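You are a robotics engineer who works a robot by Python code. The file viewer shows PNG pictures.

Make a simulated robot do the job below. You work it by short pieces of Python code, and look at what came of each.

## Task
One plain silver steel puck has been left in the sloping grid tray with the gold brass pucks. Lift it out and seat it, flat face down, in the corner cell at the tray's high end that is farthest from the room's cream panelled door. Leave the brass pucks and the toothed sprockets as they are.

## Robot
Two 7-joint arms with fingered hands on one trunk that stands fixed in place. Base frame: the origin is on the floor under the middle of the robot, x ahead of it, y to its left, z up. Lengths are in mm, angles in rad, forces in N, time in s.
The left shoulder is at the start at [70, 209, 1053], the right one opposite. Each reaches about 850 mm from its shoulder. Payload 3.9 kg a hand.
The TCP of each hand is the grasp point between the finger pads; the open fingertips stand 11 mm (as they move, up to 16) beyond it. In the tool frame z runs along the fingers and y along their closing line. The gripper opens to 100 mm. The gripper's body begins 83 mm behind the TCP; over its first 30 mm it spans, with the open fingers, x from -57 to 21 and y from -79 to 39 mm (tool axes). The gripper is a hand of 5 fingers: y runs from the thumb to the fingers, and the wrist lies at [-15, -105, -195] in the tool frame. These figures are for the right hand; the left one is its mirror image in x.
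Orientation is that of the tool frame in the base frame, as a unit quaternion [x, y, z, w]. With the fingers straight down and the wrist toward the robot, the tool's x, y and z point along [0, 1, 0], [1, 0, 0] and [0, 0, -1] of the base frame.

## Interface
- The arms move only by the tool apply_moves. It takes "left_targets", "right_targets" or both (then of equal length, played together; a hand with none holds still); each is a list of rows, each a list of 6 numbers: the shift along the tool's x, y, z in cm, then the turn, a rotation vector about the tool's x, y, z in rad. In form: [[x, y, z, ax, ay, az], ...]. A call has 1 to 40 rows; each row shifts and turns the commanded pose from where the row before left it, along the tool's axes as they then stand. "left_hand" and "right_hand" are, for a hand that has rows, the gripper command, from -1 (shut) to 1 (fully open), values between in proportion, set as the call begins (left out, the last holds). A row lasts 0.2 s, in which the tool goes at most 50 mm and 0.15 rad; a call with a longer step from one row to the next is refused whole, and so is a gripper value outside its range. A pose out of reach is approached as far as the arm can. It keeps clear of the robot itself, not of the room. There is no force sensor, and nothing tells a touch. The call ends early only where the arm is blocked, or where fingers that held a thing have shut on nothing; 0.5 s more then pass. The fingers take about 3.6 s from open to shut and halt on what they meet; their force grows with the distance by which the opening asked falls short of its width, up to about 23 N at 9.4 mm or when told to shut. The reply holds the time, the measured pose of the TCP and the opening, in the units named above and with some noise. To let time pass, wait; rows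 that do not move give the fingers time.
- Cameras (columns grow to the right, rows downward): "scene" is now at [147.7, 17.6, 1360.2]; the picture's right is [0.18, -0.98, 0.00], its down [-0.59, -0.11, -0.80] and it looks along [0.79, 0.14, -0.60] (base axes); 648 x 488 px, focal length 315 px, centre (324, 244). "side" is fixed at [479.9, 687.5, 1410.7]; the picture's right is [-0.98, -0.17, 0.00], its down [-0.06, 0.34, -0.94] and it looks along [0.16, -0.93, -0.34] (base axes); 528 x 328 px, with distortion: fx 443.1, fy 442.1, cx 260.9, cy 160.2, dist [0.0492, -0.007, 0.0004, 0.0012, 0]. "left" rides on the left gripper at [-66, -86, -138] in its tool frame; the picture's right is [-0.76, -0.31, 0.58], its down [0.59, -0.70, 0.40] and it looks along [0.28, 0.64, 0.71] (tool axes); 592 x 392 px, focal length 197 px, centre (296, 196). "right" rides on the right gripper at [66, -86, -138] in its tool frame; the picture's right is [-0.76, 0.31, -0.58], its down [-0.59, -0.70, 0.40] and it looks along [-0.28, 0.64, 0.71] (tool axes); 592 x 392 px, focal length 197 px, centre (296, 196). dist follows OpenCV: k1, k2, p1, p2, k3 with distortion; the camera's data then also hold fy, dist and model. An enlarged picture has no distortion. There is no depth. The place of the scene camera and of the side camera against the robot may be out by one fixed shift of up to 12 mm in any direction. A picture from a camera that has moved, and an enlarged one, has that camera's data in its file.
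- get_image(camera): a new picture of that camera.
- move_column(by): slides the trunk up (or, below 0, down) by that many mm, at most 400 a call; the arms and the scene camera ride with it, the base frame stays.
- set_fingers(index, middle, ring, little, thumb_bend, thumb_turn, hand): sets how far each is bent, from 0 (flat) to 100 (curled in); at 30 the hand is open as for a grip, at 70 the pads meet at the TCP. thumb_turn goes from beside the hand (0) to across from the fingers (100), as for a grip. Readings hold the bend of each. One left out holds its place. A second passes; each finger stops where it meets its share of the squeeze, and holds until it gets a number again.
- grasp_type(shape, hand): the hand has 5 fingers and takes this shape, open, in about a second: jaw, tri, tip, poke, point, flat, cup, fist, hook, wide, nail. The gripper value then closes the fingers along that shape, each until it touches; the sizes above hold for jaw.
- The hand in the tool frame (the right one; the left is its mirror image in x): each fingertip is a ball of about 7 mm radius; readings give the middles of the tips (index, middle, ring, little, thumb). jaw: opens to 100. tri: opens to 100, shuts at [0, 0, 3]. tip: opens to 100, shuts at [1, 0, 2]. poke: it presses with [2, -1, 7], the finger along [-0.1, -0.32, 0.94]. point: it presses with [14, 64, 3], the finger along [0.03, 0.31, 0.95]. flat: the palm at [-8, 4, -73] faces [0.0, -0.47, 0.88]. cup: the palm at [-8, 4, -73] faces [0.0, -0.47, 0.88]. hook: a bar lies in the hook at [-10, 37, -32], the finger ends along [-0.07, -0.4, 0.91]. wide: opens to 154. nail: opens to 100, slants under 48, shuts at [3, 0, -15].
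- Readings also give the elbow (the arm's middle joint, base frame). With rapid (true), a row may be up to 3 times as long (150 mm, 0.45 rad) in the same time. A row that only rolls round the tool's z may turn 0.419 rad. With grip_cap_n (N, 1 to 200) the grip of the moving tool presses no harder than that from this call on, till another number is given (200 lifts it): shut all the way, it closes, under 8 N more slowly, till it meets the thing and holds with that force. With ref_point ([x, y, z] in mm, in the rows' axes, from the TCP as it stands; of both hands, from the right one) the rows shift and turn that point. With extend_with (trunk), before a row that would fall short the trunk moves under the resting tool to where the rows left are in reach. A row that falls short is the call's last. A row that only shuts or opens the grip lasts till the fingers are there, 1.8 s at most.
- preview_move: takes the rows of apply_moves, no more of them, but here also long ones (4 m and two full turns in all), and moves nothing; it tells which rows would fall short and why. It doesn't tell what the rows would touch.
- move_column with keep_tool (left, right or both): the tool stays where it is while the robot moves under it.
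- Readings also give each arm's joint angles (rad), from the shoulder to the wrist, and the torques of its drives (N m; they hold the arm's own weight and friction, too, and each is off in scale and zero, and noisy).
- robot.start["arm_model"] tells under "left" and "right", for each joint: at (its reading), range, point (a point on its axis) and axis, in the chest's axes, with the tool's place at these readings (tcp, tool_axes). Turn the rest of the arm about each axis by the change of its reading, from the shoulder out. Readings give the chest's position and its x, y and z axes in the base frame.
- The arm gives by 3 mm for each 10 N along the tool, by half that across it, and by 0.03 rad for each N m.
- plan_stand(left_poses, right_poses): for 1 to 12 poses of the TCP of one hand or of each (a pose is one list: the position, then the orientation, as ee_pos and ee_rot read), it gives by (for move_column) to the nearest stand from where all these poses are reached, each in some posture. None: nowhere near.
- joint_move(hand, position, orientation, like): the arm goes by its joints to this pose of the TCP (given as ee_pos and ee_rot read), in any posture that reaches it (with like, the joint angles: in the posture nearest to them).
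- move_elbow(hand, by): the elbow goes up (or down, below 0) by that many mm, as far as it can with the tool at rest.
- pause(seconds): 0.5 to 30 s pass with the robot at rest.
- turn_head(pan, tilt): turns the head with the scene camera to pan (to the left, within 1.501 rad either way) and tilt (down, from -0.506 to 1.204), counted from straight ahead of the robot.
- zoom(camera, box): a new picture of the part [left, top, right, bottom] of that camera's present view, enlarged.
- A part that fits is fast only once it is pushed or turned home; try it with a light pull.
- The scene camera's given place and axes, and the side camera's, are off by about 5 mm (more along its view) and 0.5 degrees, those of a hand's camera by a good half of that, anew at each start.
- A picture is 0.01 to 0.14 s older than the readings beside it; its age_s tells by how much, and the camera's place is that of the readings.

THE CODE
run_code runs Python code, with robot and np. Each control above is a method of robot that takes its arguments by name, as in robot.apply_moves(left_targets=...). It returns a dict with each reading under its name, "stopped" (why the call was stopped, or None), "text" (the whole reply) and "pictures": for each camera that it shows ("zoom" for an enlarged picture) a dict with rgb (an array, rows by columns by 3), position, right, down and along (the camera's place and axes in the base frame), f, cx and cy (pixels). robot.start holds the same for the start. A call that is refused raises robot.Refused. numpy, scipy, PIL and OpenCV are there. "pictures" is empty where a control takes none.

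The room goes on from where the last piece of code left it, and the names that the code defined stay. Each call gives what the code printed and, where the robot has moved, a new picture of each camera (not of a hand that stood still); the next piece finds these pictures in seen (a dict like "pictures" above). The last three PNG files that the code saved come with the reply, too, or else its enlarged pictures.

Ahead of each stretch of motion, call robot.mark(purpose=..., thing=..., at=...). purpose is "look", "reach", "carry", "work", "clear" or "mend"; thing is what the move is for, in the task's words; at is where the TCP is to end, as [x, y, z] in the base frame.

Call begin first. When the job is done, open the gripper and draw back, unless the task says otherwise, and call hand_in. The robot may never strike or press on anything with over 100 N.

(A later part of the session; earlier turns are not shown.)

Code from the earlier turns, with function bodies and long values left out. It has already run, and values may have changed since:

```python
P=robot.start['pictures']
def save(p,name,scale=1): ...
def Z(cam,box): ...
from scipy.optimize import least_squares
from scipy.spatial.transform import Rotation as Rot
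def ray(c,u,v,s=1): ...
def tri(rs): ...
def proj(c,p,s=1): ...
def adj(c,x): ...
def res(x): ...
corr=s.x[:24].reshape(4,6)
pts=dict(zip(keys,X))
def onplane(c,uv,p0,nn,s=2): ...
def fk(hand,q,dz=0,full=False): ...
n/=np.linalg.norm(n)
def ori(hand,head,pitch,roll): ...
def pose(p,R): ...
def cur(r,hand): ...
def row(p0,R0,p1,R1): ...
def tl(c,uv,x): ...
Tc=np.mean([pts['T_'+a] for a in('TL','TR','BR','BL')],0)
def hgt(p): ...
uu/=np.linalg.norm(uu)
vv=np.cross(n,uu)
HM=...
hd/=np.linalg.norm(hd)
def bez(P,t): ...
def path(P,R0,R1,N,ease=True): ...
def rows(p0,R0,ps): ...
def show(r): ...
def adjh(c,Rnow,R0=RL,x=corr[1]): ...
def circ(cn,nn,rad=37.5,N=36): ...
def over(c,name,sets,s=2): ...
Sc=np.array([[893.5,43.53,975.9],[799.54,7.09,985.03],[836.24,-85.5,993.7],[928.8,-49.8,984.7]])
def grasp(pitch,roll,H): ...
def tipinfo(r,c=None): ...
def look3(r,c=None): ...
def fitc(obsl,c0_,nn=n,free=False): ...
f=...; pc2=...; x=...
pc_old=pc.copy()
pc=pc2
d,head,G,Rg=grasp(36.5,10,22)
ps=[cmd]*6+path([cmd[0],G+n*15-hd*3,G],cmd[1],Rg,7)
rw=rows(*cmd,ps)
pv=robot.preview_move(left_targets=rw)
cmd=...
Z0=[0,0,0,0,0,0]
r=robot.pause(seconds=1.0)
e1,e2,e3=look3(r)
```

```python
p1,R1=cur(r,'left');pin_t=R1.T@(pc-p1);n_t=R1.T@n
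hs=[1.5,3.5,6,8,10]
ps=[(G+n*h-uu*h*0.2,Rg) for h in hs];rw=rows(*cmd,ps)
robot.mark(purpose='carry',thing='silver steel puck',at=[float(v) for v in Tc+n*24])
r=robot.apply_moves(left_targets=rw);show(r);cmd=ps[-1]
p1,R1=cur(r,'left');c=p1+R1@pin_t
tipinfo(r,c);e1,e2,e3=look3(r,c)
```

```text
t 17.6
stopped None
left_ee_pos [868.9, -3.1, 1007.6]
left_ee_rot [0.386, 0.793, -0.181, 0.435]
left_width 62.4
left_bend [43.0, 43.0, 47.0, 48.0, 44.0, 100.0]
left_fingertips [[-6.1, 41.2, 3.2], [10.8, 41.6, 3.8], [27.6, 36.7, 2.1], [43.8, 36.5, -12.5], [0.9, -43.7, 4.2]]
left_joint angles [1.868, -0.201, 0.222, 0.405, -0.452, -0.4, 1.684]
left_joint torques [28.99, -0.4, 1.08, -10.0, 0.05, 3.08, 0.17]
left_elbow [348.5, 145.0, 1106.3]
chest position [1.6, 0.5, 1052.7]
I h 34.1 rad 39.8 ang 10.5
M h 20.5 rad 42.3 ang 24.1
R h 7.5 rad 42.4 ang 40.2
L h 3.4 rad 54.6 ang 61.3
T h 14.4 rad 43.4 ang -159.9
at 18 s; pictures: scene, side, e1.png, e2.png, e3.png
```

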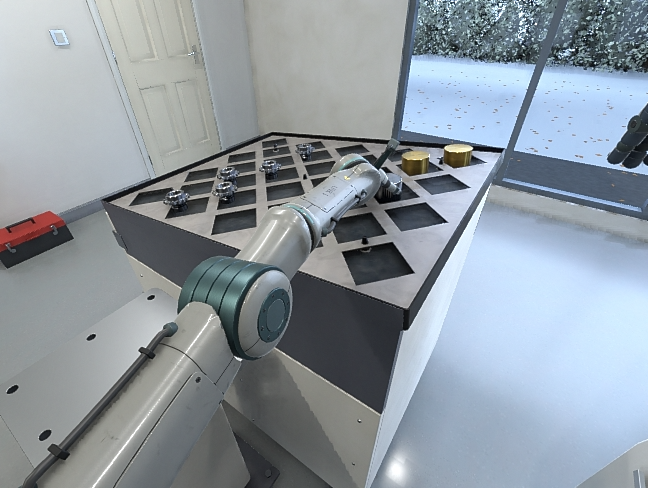

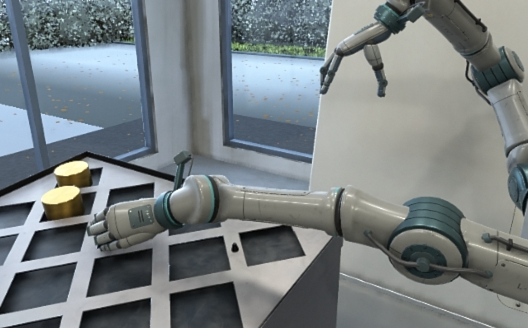

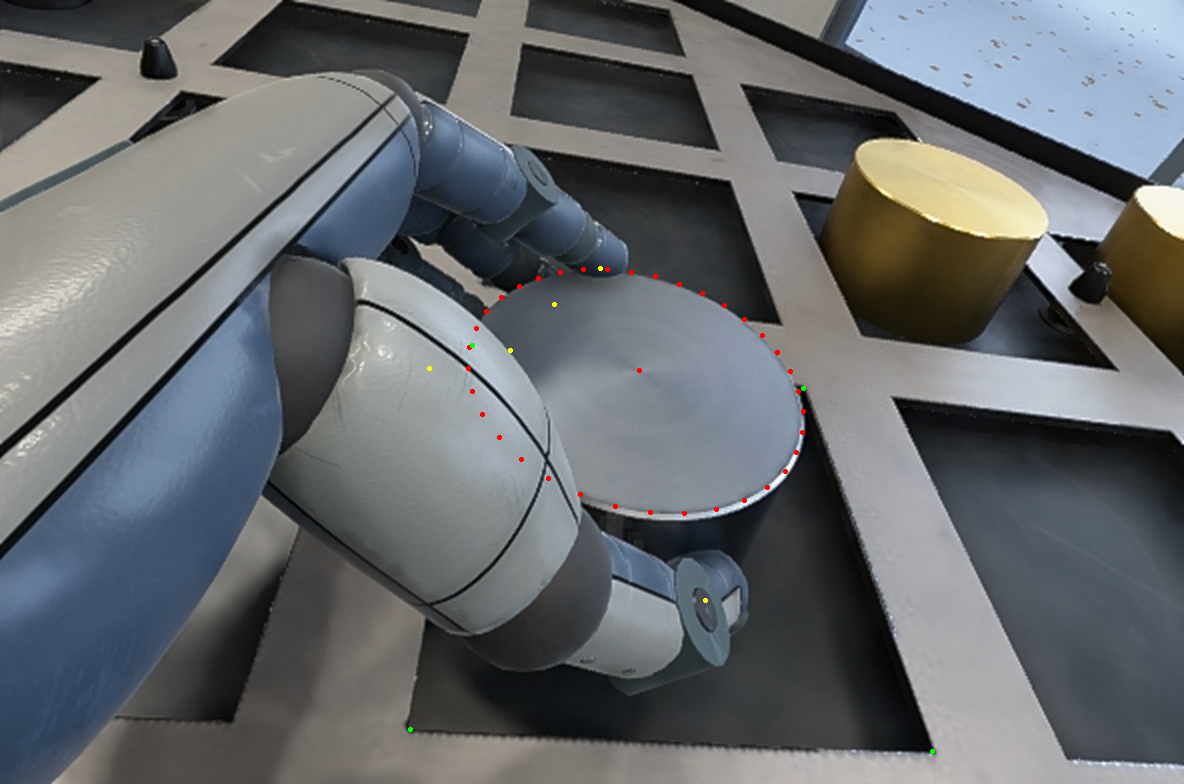

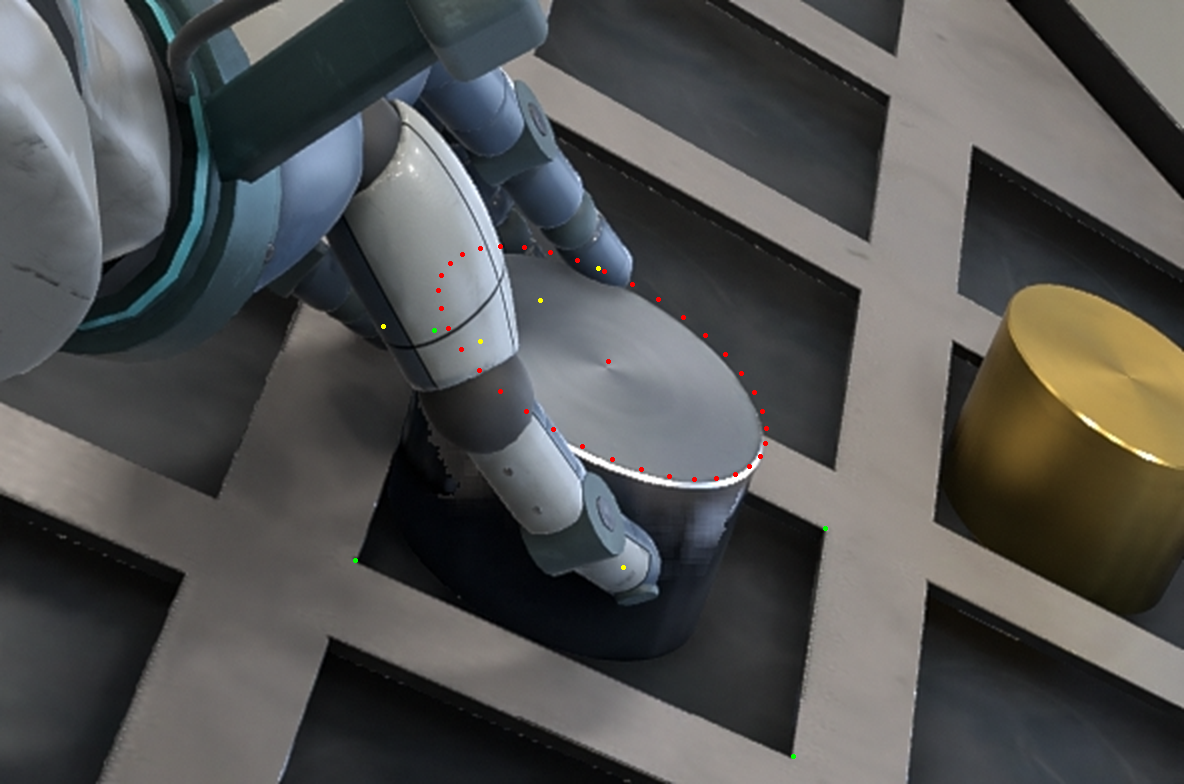

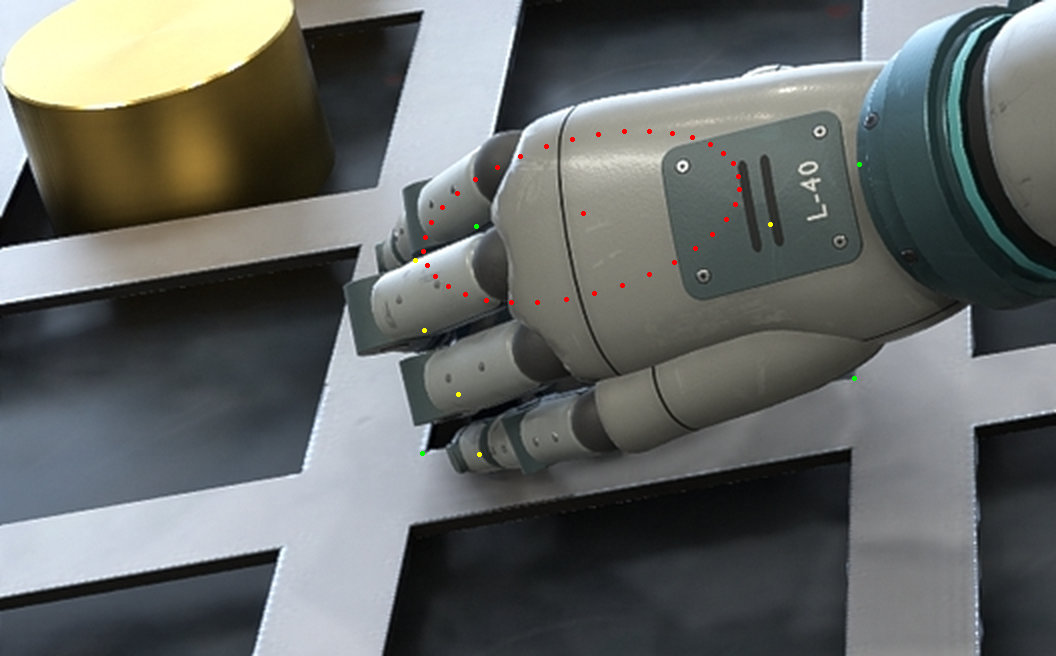

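```python
hs=[12.5,15,18,21,24,26]
ps=[(G+n*h-uu*h*0.22,Rg) for h in hs];rw=rows(*cmd,ps)
r=robot.apply_moves(left_targets=rw);show(r);cmd=ps[-1]
p1,R1=cur(r,'left');c=p1+R1@pin_t
print(cmd[0],hgt(c))
tipinfo(r,c);e1,e2,e3=look3(r,c)
```

```text
t 19.2
stopped None
left_ee_pos [867.1, -4.4, 1024.6]
left_ee_rot [0.388, 0.791, -0.179, 0.437]
left_width 52.8
left_bend [70.0, 39.0, 43.0, 55.0, 50.0, 100.0]
left_fingertips [[-5.3, 10.6, 1.1], [12.7, 45.5, 5.0], [29.1, 42.3, 1.2], [41.9, 29.3, -12.2], [0.7, -37.4, 4.0]]
left_joint angles [1.915, -0.201, 0.222, 0.44, -0.445, -0.403, 1.691]
left_joint torques [36.38, 3.13, 0.99, -15.09, -0.08, 4.51, 0.51]
left_elbow [343.2, 144.6, 1120.3]
chest position [2.8, -0.4, 1052.9]
[ 865.068   -3.805 1031.45 ] 51.99646478042783
I h 46.5 rad 9.7 ang -0.1
M h 35.9 rad 46.7 ang 23.6
R h 24.7 rad 48.4 ang 39.1
L h 20.4 rad 48.6 ang 65.6
T h 32.0 rad 37.1 ang -159.6
at 19 s; pictures: scene, left, side, e1.png, e2.png, e3.png
```

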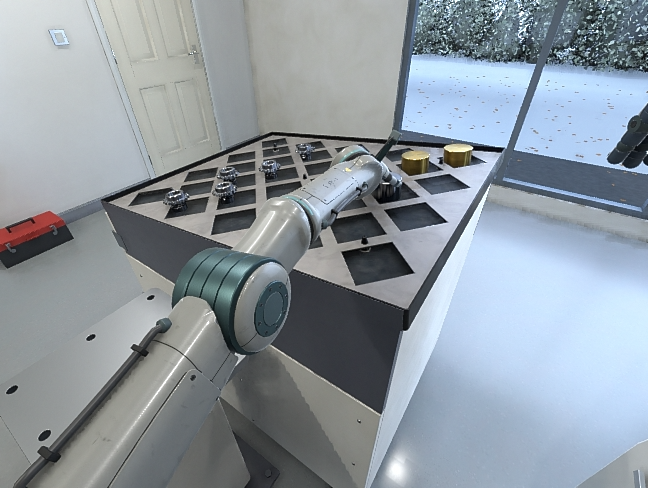

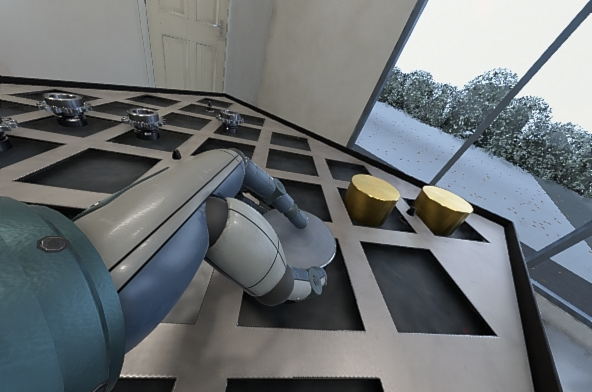

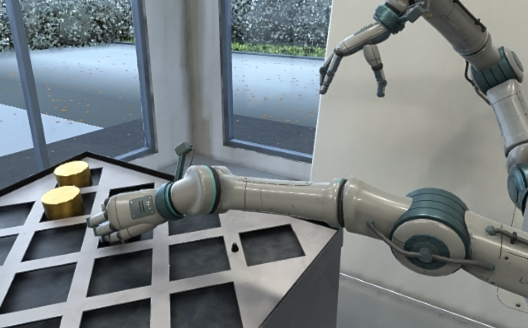

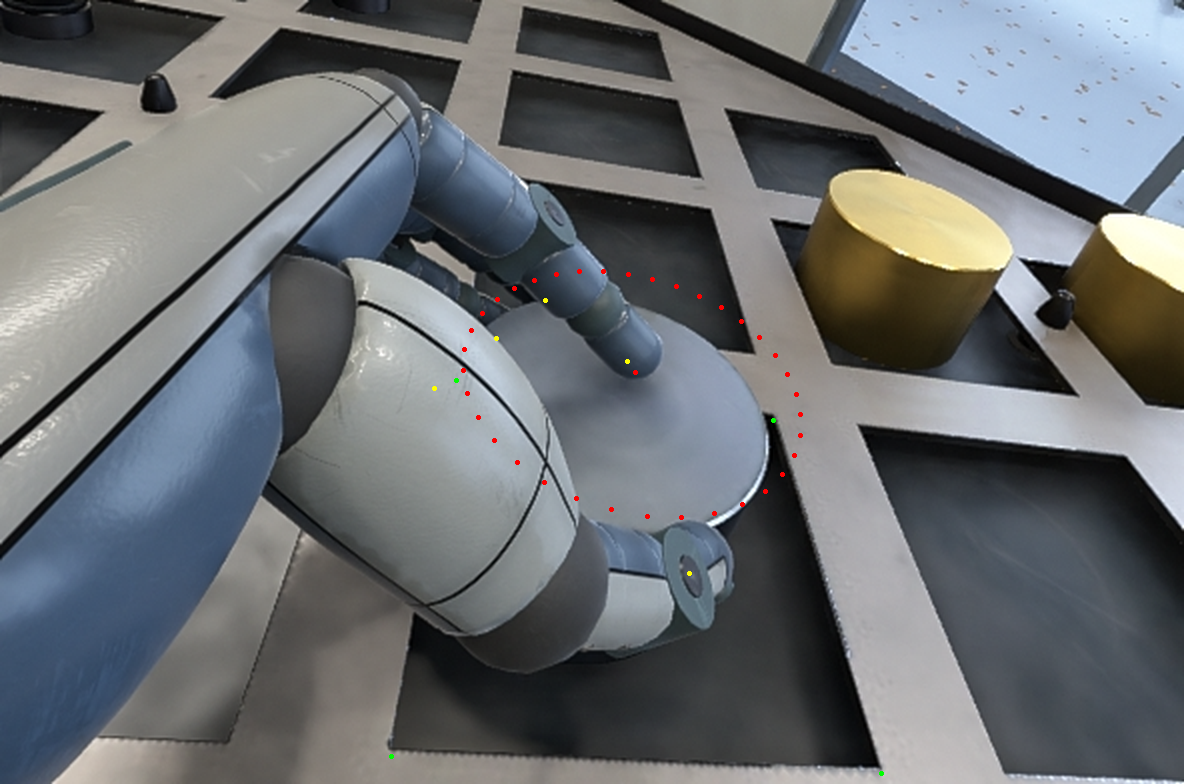

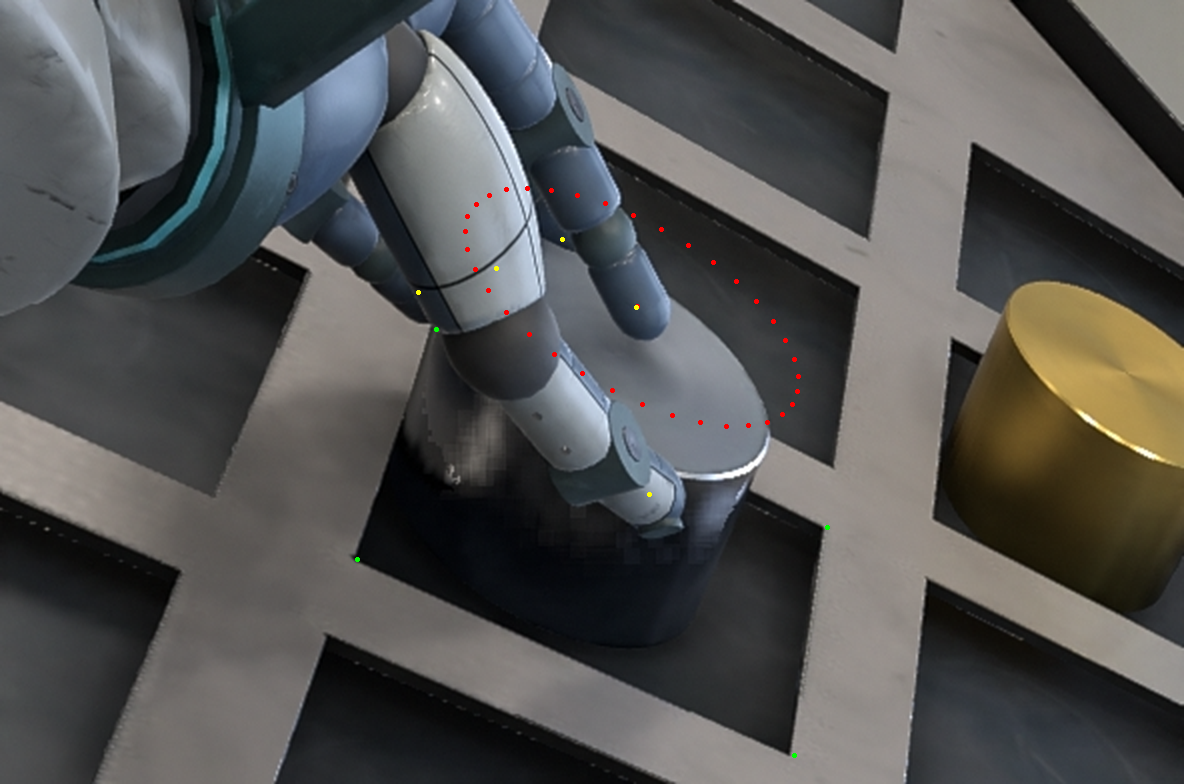

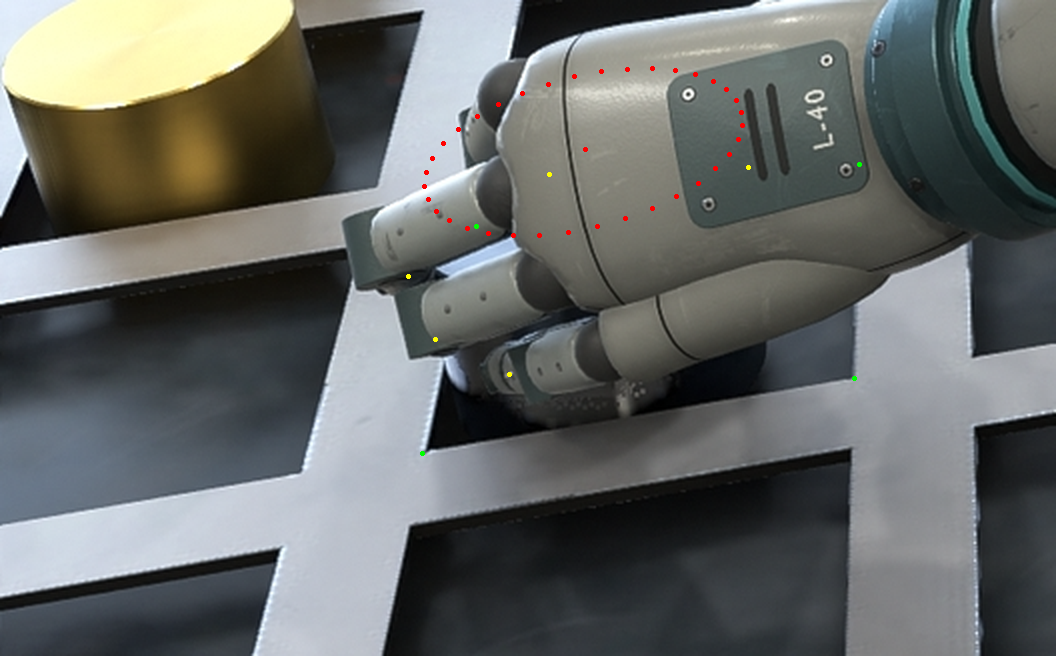

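```python
print(fitc([(e2,[(771,430),(705,480),(735,352),(680,300)]),(e1,[(770,445),(720,528),(700,335),(520,306)])],pc,free=True))
g1=robot.get_image(camera='left');print({k:v for k,v in g1.items() if k!='pictures'})
f1=adjh(Z('left',[190,130,390,335]),R1);f2=adj(Z('scene',[345,150,430,214]),corr[0])
over(f1,'f1.png',[(circ(c,n),'red')]);over(f2,'f2.png',[(circ(pc_old,n),'red'),(Sc,'lime')])
```

```text
(array([ 873.858,   -2.31 , 1019.202]), array([ 3.203, -1.057,  1.941]), array([-1.042,  2.606, -1.096,  0.506,  0.357,  1.094,  1.47 ,  2.929]))
{'stopped': None, 'text': 'taken', 'taken': ''}
at 19 s; pictures: f1.png, f2.png
```

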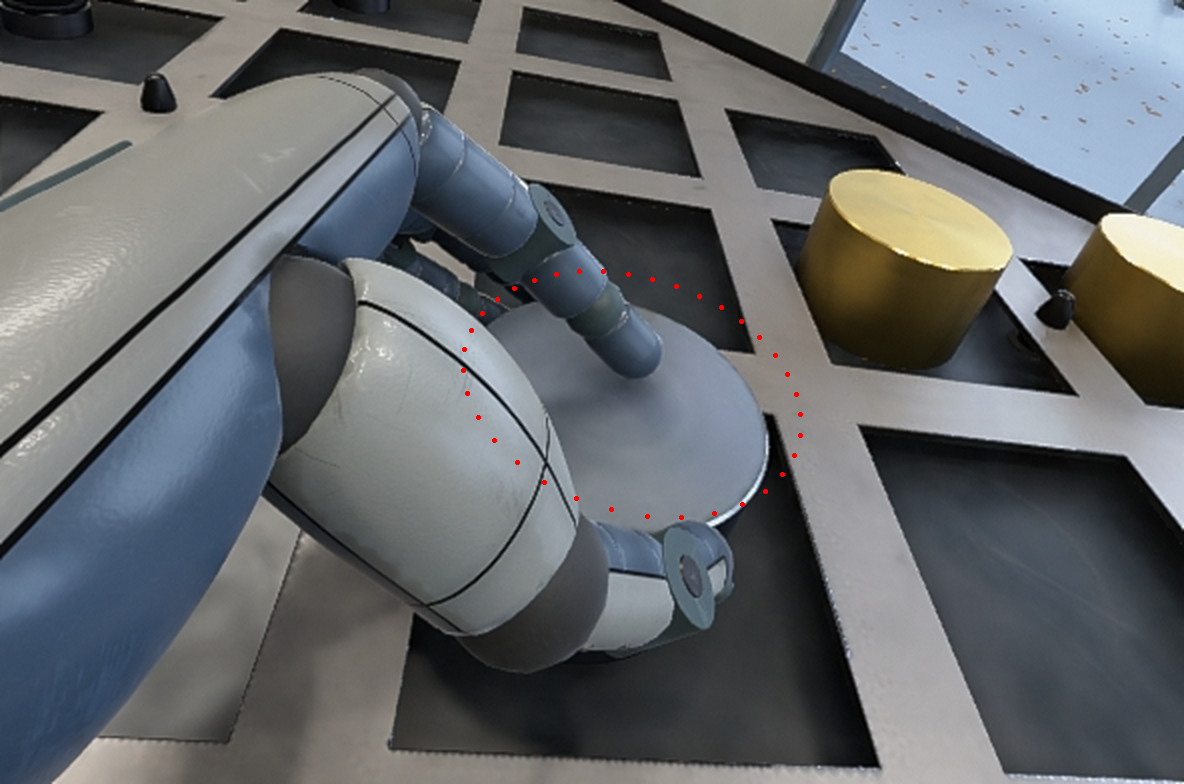

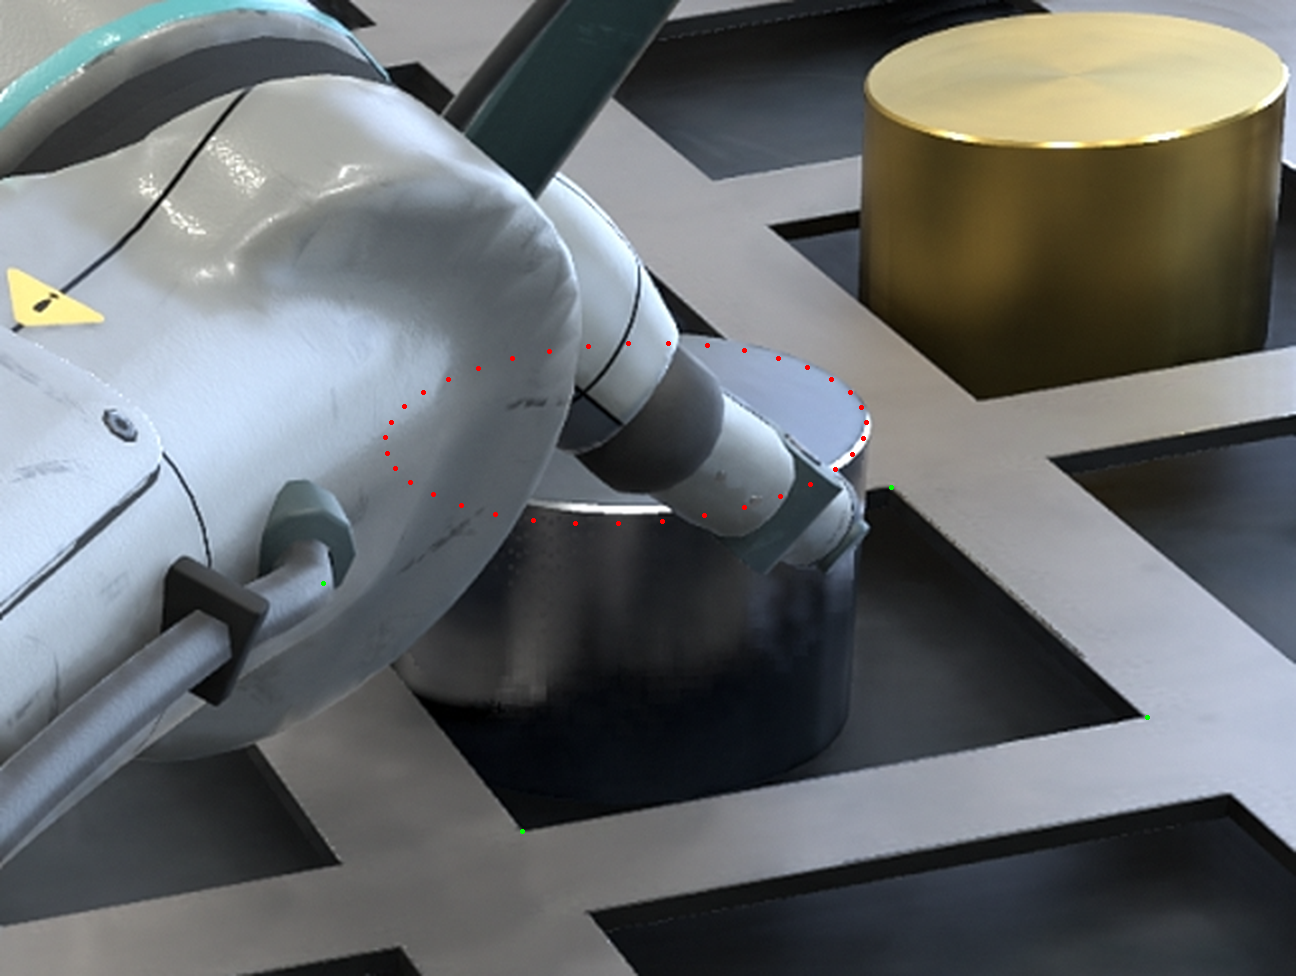

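```python
p0=cmd[0]
pe=p0-uu*24.5-n*10
ps=[(p0-uu*a-n*b,Rg) for a,b in((1.5,0.3),(5,0.8),(10,1.3),(15,1.8),(20,2.3),(23.5,3),(24.5,6),(24.5,10))]
rw=rows(*cmd,ps)
robot.mark(purpose='mend',thing='silver steel puck',at=[float(v) for v in pe])
r=robot.apply_moves(left_targets=rw);show(r);cmd=ps[-1]
c=pc_old-uu*23
tipinfo(r,c);e1,e2,e3=look3(r,c)
```

```text
t 21.2
stopped None
left_ee_pos [843.2, -14.4, 1021.8]
left_ee_rot [0.387, 0.79, -0.181, 0.44]
left_width 52.3
left_bend [70.0, 38.0, 42.0, 55.0, 50.0, 100.0]
left_fingertips [[-5.3, 10.6, 1.1], [12.9, 47.0, 4.0], [28.1, 41.7, -0.2], [41.9, 29.3, -12.2], [-0.8, -35.4, 5.0]]
left_joint angles [2.105, -0.26, 0.08, 0.768, -0.468, -0.227, 1.834]
left_joint torques [30.34, 2.69, 0.16, -11.8, 0.02, 3.24, 0.16]
left_elbow [325.6, 133.5, 1168.8]
chest position [2.6, -0.2, 1052.5]
I h 41.4 rad 1.8 ang -54.7
M h 31.3 rad 39.7 ang 27.6
R h 20.9 rad 40.4 ang 46.2
L h 14.9 rad 44.1 ang 74.9
T h 27.9 rad 43.9 ang -159.4
at 21 s; pictures: scene, left, side, e1.png, e2.png, e3.png
```

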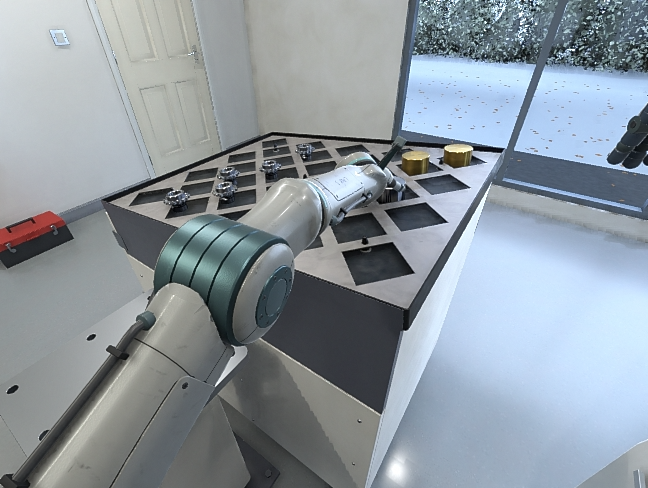

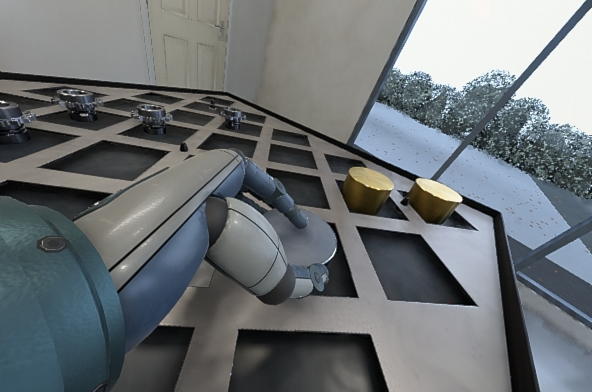

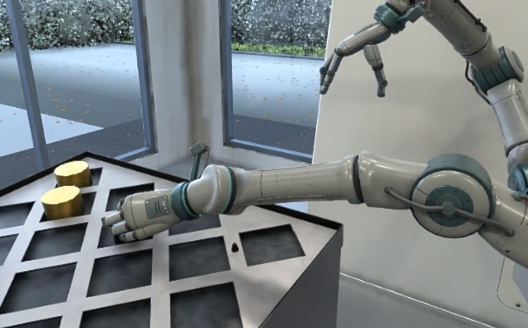

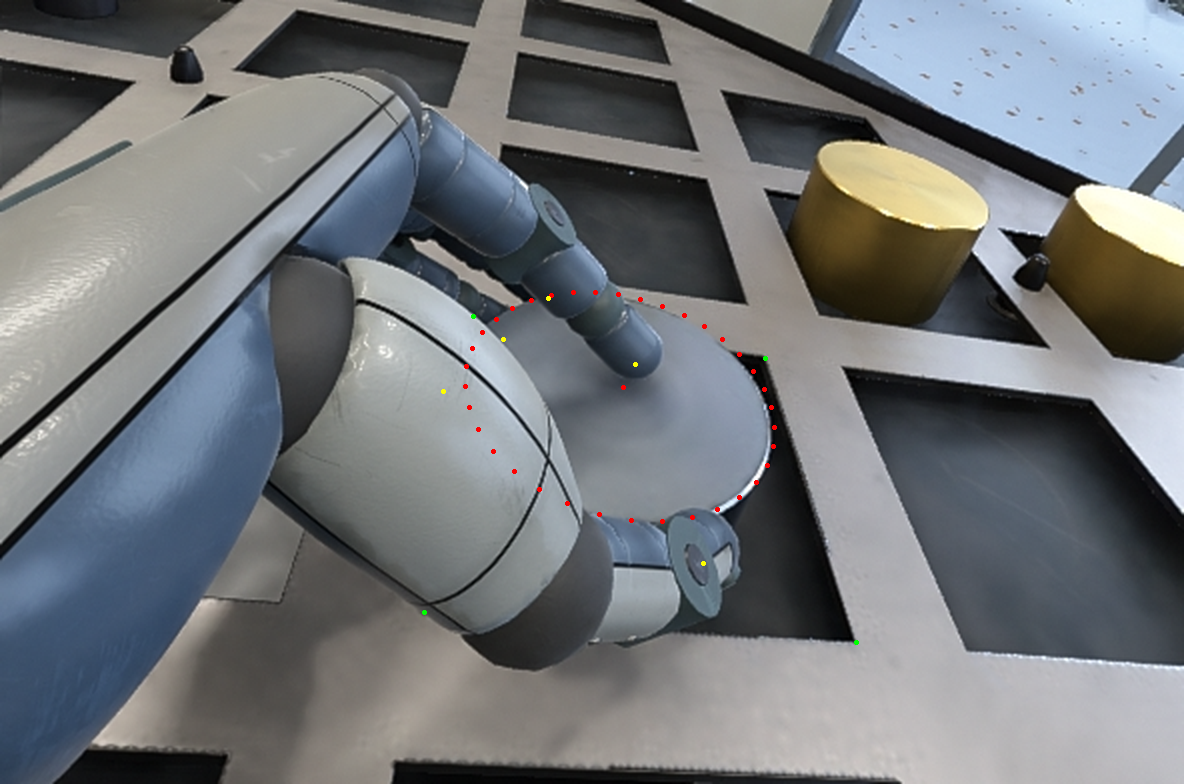

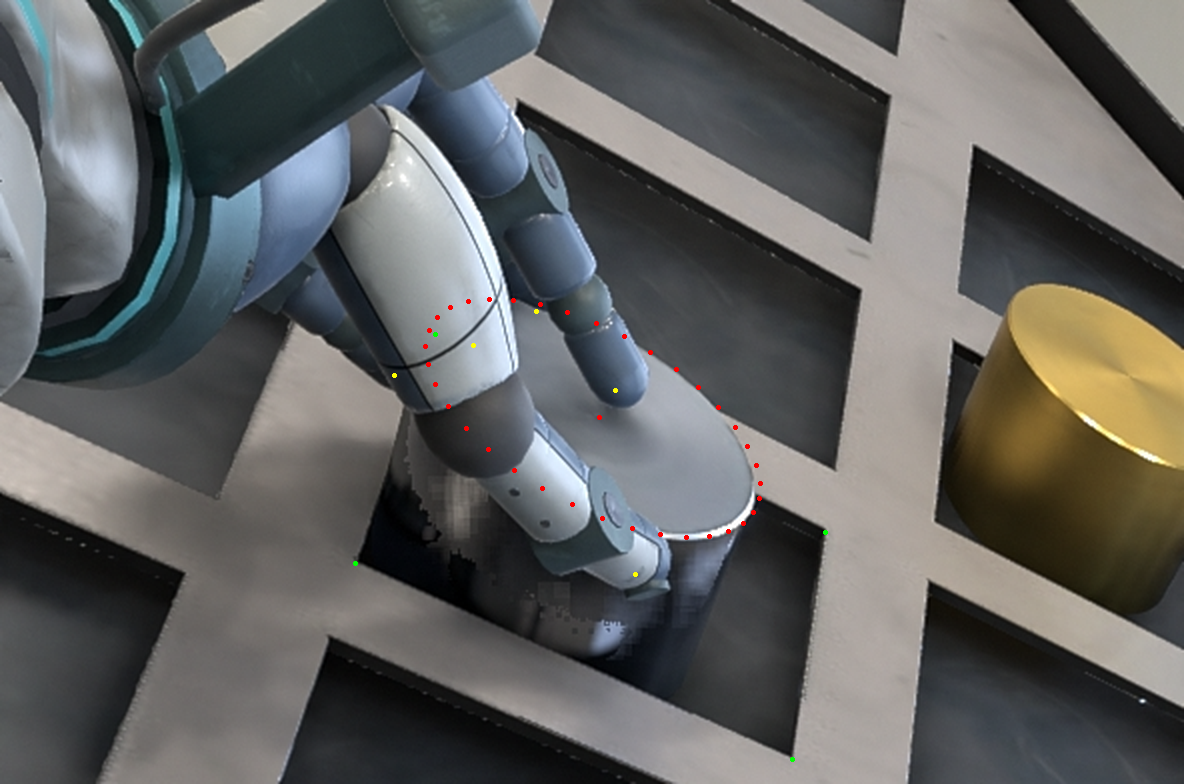

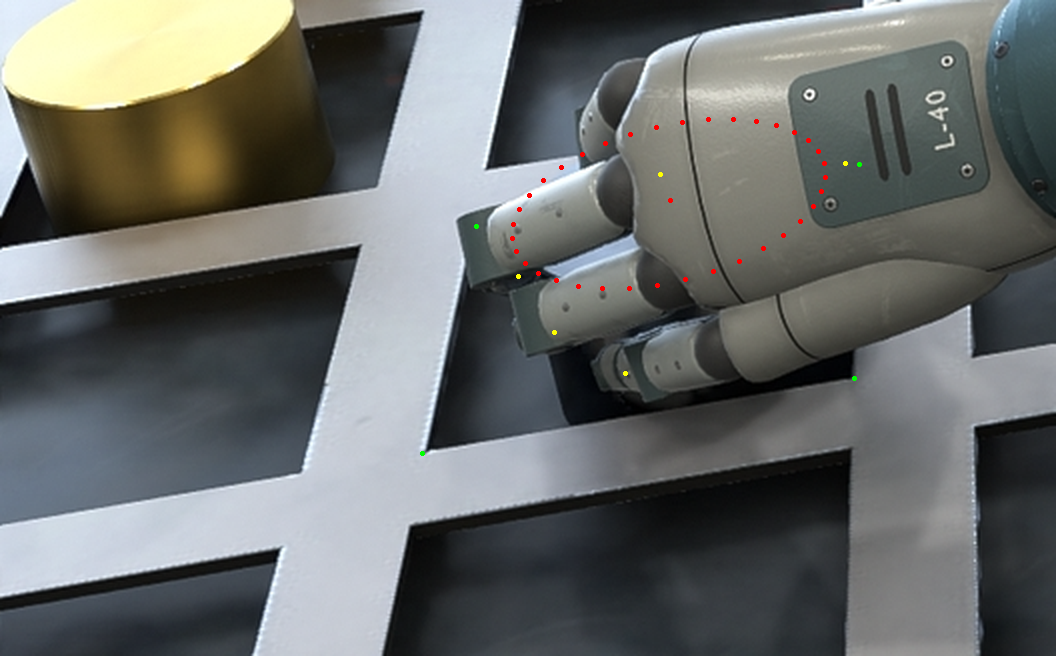

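```python
pc,x,f=fitc([(e2,[(756,497),(700,540),(720,412),(655,355)]),(e1,[(772,430),(722,511),(720,343),(630,298)])],c);print(pc,x,f)
Scc=Sc.mean(0);print('cell coords',(pc-Scc)@uu,(pc-Scc)@vv)
HM={'I':([-6.5,41,3],0),'M':([11,43,4.5],0),'R':([27.8,40,1.2],0),'L':([42,27,-12.3],0),'T':([0,-42.5,4.2],0),'To':([0,-53,3.7],0),'LPIP':([45.5,24,-47],11),'LDIP':([44,29,-27],8)}
def grasp2(pitch,roll,H,s0):
    best=None
    for head in np.arange(-65,-40,1.):
        R=ori('left',head,pitch,roll);hd=np.cross(R[:,1],n);hd/=np.linalg.norm(hd)
        G=pc-n*(hgt(pc)-H)-hd*s0
        d=np.linalg.norm(G+R@np.array([15,-105,-195])-[70,208.7,1053])
        if best is None or d<best[0]:best=(d,head,G,R)
    return best
for a in((45,10,20,-5),(47,10,20,-5),(47,11,20,-5),(49,11,20,-4),(50,12,20.5,-4),(48,12,20.5,-6)):
    d,head,G_,R=grasp2(*a);o={}
    for k,v in HM.items():
        t=G_+R@np.array(v[0]);q=t-pc
        o[k]=(round(float(hgt(t)-v[1]),1),round(float(np.degrees(np.arctan2(q@vv,q@uu)))),round(float((t-Scc)@uu)),round(float((t-Scc)@vv)))
    print(a,head,G_.round(1),round(d,1),o)
```

```text
[ 851.333  -10.088 1019.305] [-0.244  0.598] [-0.239  0.573  0.161  0.938 -0.117  0.424 -0.797  0.208]
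cell coords -11.359632843598 12.039852343104018
(45, 10, 20, -5) -57.0 [ 853.3  -15.9 1005.2] 625.6 {'I': (29.6, -4, 30, 9), 'M': (16.7, 11, 32, 21), 'R': (6.8, 30, 28, 34), 'L': (4.0, 60, 11, 51), 'T': (9.7, -157, -50, -4), 'To': (8.2, -160, -60, -6), 'LPIP': (14.2, 81, -1, 76), 'LDIP': (5.2, 68, 9, 63)}
(47, 10, 20, -5) -58.0 [ 853.3  -16.  1005.2] 629.0 {'I': (29.3, -6, 30, 8), 'M': (16.8, 11, 32, 20), 'R': (7.4, 30, 28, 34), 'L': (5.3, 60, 12, 51), 'T': (9.6, -158, -50, -3), 'To': (8.1, -161, -61, -5), 'LPIP': (16.5, 80, 0, 76), 'LDIP': (6.9, 67, 10, 63)}
(47, 11, 20, -5) -58.0 [ 853.3  -16.  1005.2] 627.4 {'I': (30.0, -6, 30, 8), 'M': (17.6, 11, 32, 20), 'R': (8.2, 30, 28, 34), 'L': (5.9, 59, 12, 51), 'T': (8.9, -158, -50, -3), 'To': (7.2, -161, -61, -5), 'LPIP': (16.9, 80, 0, 76), 'LDIP': (7.5, 67, 10, 63)}
(49, 11, 20, -4) -59.0 [ 852.7  -15.2 1005.2] 630.1 {'I': (29.8, -5, 30, 8), 'M': (17.8, 12, 32, 21), 'R': (8.8, 31, 28, 35), 'L': (7.2, 60, 12, 52), 'T': (8.8, -161, -51, -2), 'To': (7.1, -163, -61, -3), 'LPIP': (19.1, 80, 0, 76), 'LDIP': (9.2, 67, 10, 63)}
(50, 12, 20.5, -4) -60.0 [ 852.6  -15.1 1005.7] 630.1 {'I': (30.9, -6, 30, 7), 'M': (19.2, 11, 32, 20), 'R': (10.4, 30, 29, 35), 'L': (8.9, 59, 13, 52), 'T': (8.5, -162, -51, -1), 'To': (6.7, -164, -61, -2), 'LPIP': (21.1, 79, 1, 76), 'LDIP': (11.1, 66, 11, 63)}
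(48, 12, 20.5, -6) -60.0 [ 853.6  -16.9 1005.8] 628.3 {'I': (31.1, -9, 30, 5), 'M': (19.0, 8, 33, 18), 'R': (9.7, 27, 29, 32), 'L': (7.6, 57, 13, 50), 'T': (8.6, -159, -50, -3), 'To': (6.8, -162, -61, -4), 'LPIP': (18.9, 78, 2, 74), 'LDIP': (9.4, 65, 12, 61)}
at 21 s; pictures: none, as the robot has not moved
```

```python
d,head,G,Rg2=grasp2(49,11.5,20,-4.5)
robot.mark(purpose='mend',thing='silver steel puck',at=[float(v) for v in G])
r=robot.apply_moves(left_targets=[Z0],left_hand=0.88);show(r)
r=robot.move_column(by=75,keep_tool='left');show(r)
print(cmd[0]);p1,R1=cur(r,'left');print(Rot.from_matrix(R1@cmd[1].T).as_rotvec())
tipinfo(r)
ps=path([cmd[0],G+n*8,G],cmd[1],Rg2,7);rw=rows(*cmd,ps)
pv=robot.preview_move(left_targets=rw);print(d,G,pv['text'])
print((G+np.array(r['left_fingertips'])@Rg2.T).round(1))
```

```text
t 22.9
stopped None
left_ee_pos [842.3, -15.0, 1023.1]
left_ee_rot [0.388, 0.79, -0.179, 0.44]
left_width 92.6
left_bend [32.0, 33.0, 32.0, 33.0, 35.0, 98.0]
left_fingertips [[-6.1, 52.5, 0.9], [10.9, 53.9, 4.3], [28.5, 55.1, -0.1], [43.2, 51.3, -18.9], [-1.3, -54.8, 2.1]]
left_joint angles [2.101, -0.265, 0.072, 0.766, -0.468, -0.225, 1.84]
left_joint torques [20.44, 2.55, -0.77, -7.05, -0.11, 0.9, -0.12]
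left_elbow [324.4, 131.5, 1166.6]
chest position [-0.1, 0.7, 1051.9]
t 24.7
stopped None
left_ee_pos [842.2, -15.0, 1022.8]
left_ee_rot [0.388, 0.79, -0.179, 0.44]
left_width 92.3
left_bend [32.0, 33.0, 32.0, 33.0, 35.0, 98.0]
left_fingertips [[-6.1, 52.5, 0.9], [10.9, 53.9, 4.3], [28.5, 55.1, -0.1], [43.2, 51.3, -18.9], [-1.3, -54.8, 2.1]]
left_joint angles [1.986, -0.363, -0.14, 0.798, -0.504, -0.058, 1.99]
left_joint torques [21.03, 2.32, -1.37, -6.22, 0.0, 0.66, -0.14]
left_elbow [331.4, 109.3, 1208.8]
chest position [-0.2, 0.1, 1128.1]
[ 841.793  -13.741 1023.719]
[-0.     0.004 -0.001]
I h 50.2 rad 40.6 ang 14.1
M h 35.0 rad 44.8 ang 24.0
R h 23.9 rad 51.3 ang 39.4
L h 22.7 rad 61.3 ang 61.9
T h 27.4 rad 64.5 ang -161.6
629.5987247723917 [ 852.865  -15.628 1005.224] every row is in reach
left fingertips at the last pose, as now bent (base frame): [[900.0, 7.0, 1014.0], [897.0, 16.0, 1000.0], [891.0, 30.0, 990.0], [875.0, 48.0, 993.0], [806.0, -46.0, 999.0]]
[[ 899.9    6.7 1014. ]
 [ 897.5   16.4  999.8]
 [ 891.3   30.8  990.5]
 [ 875.7   49.1  993. ]
 [ 807.3  -45.6  999.3]]
at 25 s; pictures: scene, right, left, side
```

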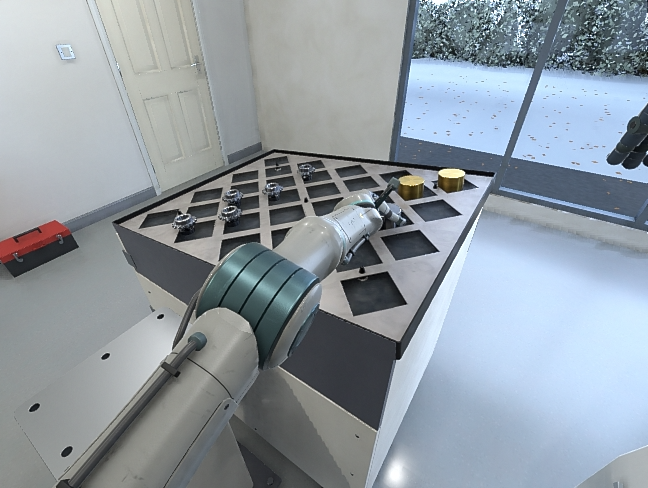

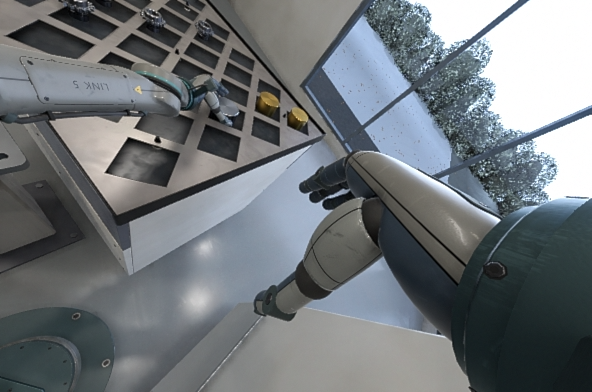

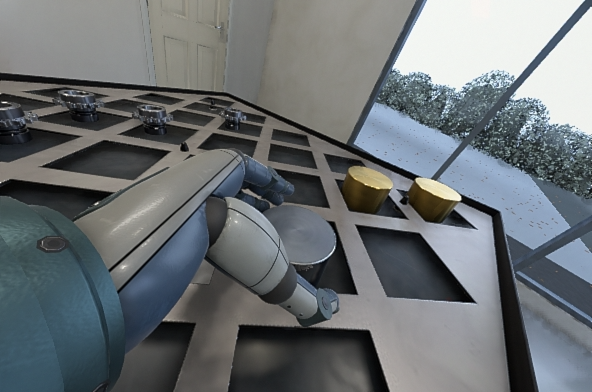

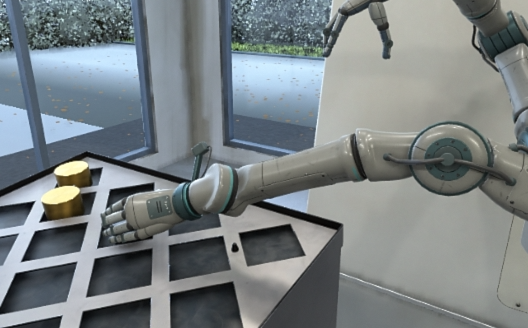

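```python
ps=path([cmd[0],G+n*12,G],cmd[1],Rg2,8);rw=rows(*cmd,ps)
r=robot.apply_moves(left_targets=rw);show(r);cmd=ps[-1];Rg=Rg2
def box_at(cam,p,w,W,Hh):
    u,v=proj(cam,p);h=w*Hh/W
    u=min(max(u,w/2),W-w/2);v=min(max(v,h/2),Hh-h/2)
    return [int(u-w/2),int(v-h/2),int(u+w/2),int(v+h/2)]
Tq=np.array([pts['T_'+a] for a in('TL','TR','BR','BL')])
def look3(r,c=None,nn=None,w=100):
    c=pc if c is None else c; nn=n if nn is None else nn
    p1,R1=cur(r,'left');tp=p1+np.array(r['left_fingertips'])@R1.T
    e1=adjh(Z('left',[190,130,390,335]),R1)
    cr=robot.get_image(camera='right')['pictures']['right']
    e2=adj(Z('right',box_at(cr,c-n*10,w,592,392)),corr[2])
    e3=adj(Z('side',box_at(P['side'],c-n*10,w*1.2,528,328)),corr[3])
    for cam,nm in((e1,'e1'),(e2,'e2'),(e3,'e3')): over(cam,nm+'.png',[(circ(c,nn),'red'),(circ(c-nn*48.8,nn),'cyan'),(c,'red'),(Sc,'lime'),(Tq,'lime'),(tp,'yellow')])
    return e1,e2,e3
tipinfo(r);e1,e2,e3=look3(r)
```

```text
t 26.6
stopped None
left_ee_pos [852.3, -15.7, 1005.3]
left_ee_rot [0.471, 0.792, -0.151, 0.359]
left_width 92.0
left_bend [32.0, 33.0, 32.0, 33.0, 35.0, 98.0]
left_fingertips [[-6.1, 52.5, 0.9], [10.9, 53.9, 4.3], [28.5, 55.1, -0.1], [43.2, 51.3, -18.9], [-1.3, -54.8, 2.1]]
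left_joint angles [1.761, -0.183, 0.356, 0.389, -0.545, -0.415, 1.438]
left_joint torques [21.62, 0.59, 0.64, -6.11, -0.13, 0.91, -0.12]
left_elbow [354.7, 145.7, 1153.9]
chest position [-0.4, 0.2, 1128.2]
I h 33.8 rad 51.1 ang -1.7
M h 20.6 rad 54.4 ang 10.1
R h 12.7 rad 59.7 ang 25.7
L h 16.3 rad 66.5 ang 46.6
T h 8.3 rad 54.5 ang -164.1
at 27 s; pictures: scene, left, side, e1.png, e2.png, e3.png
```

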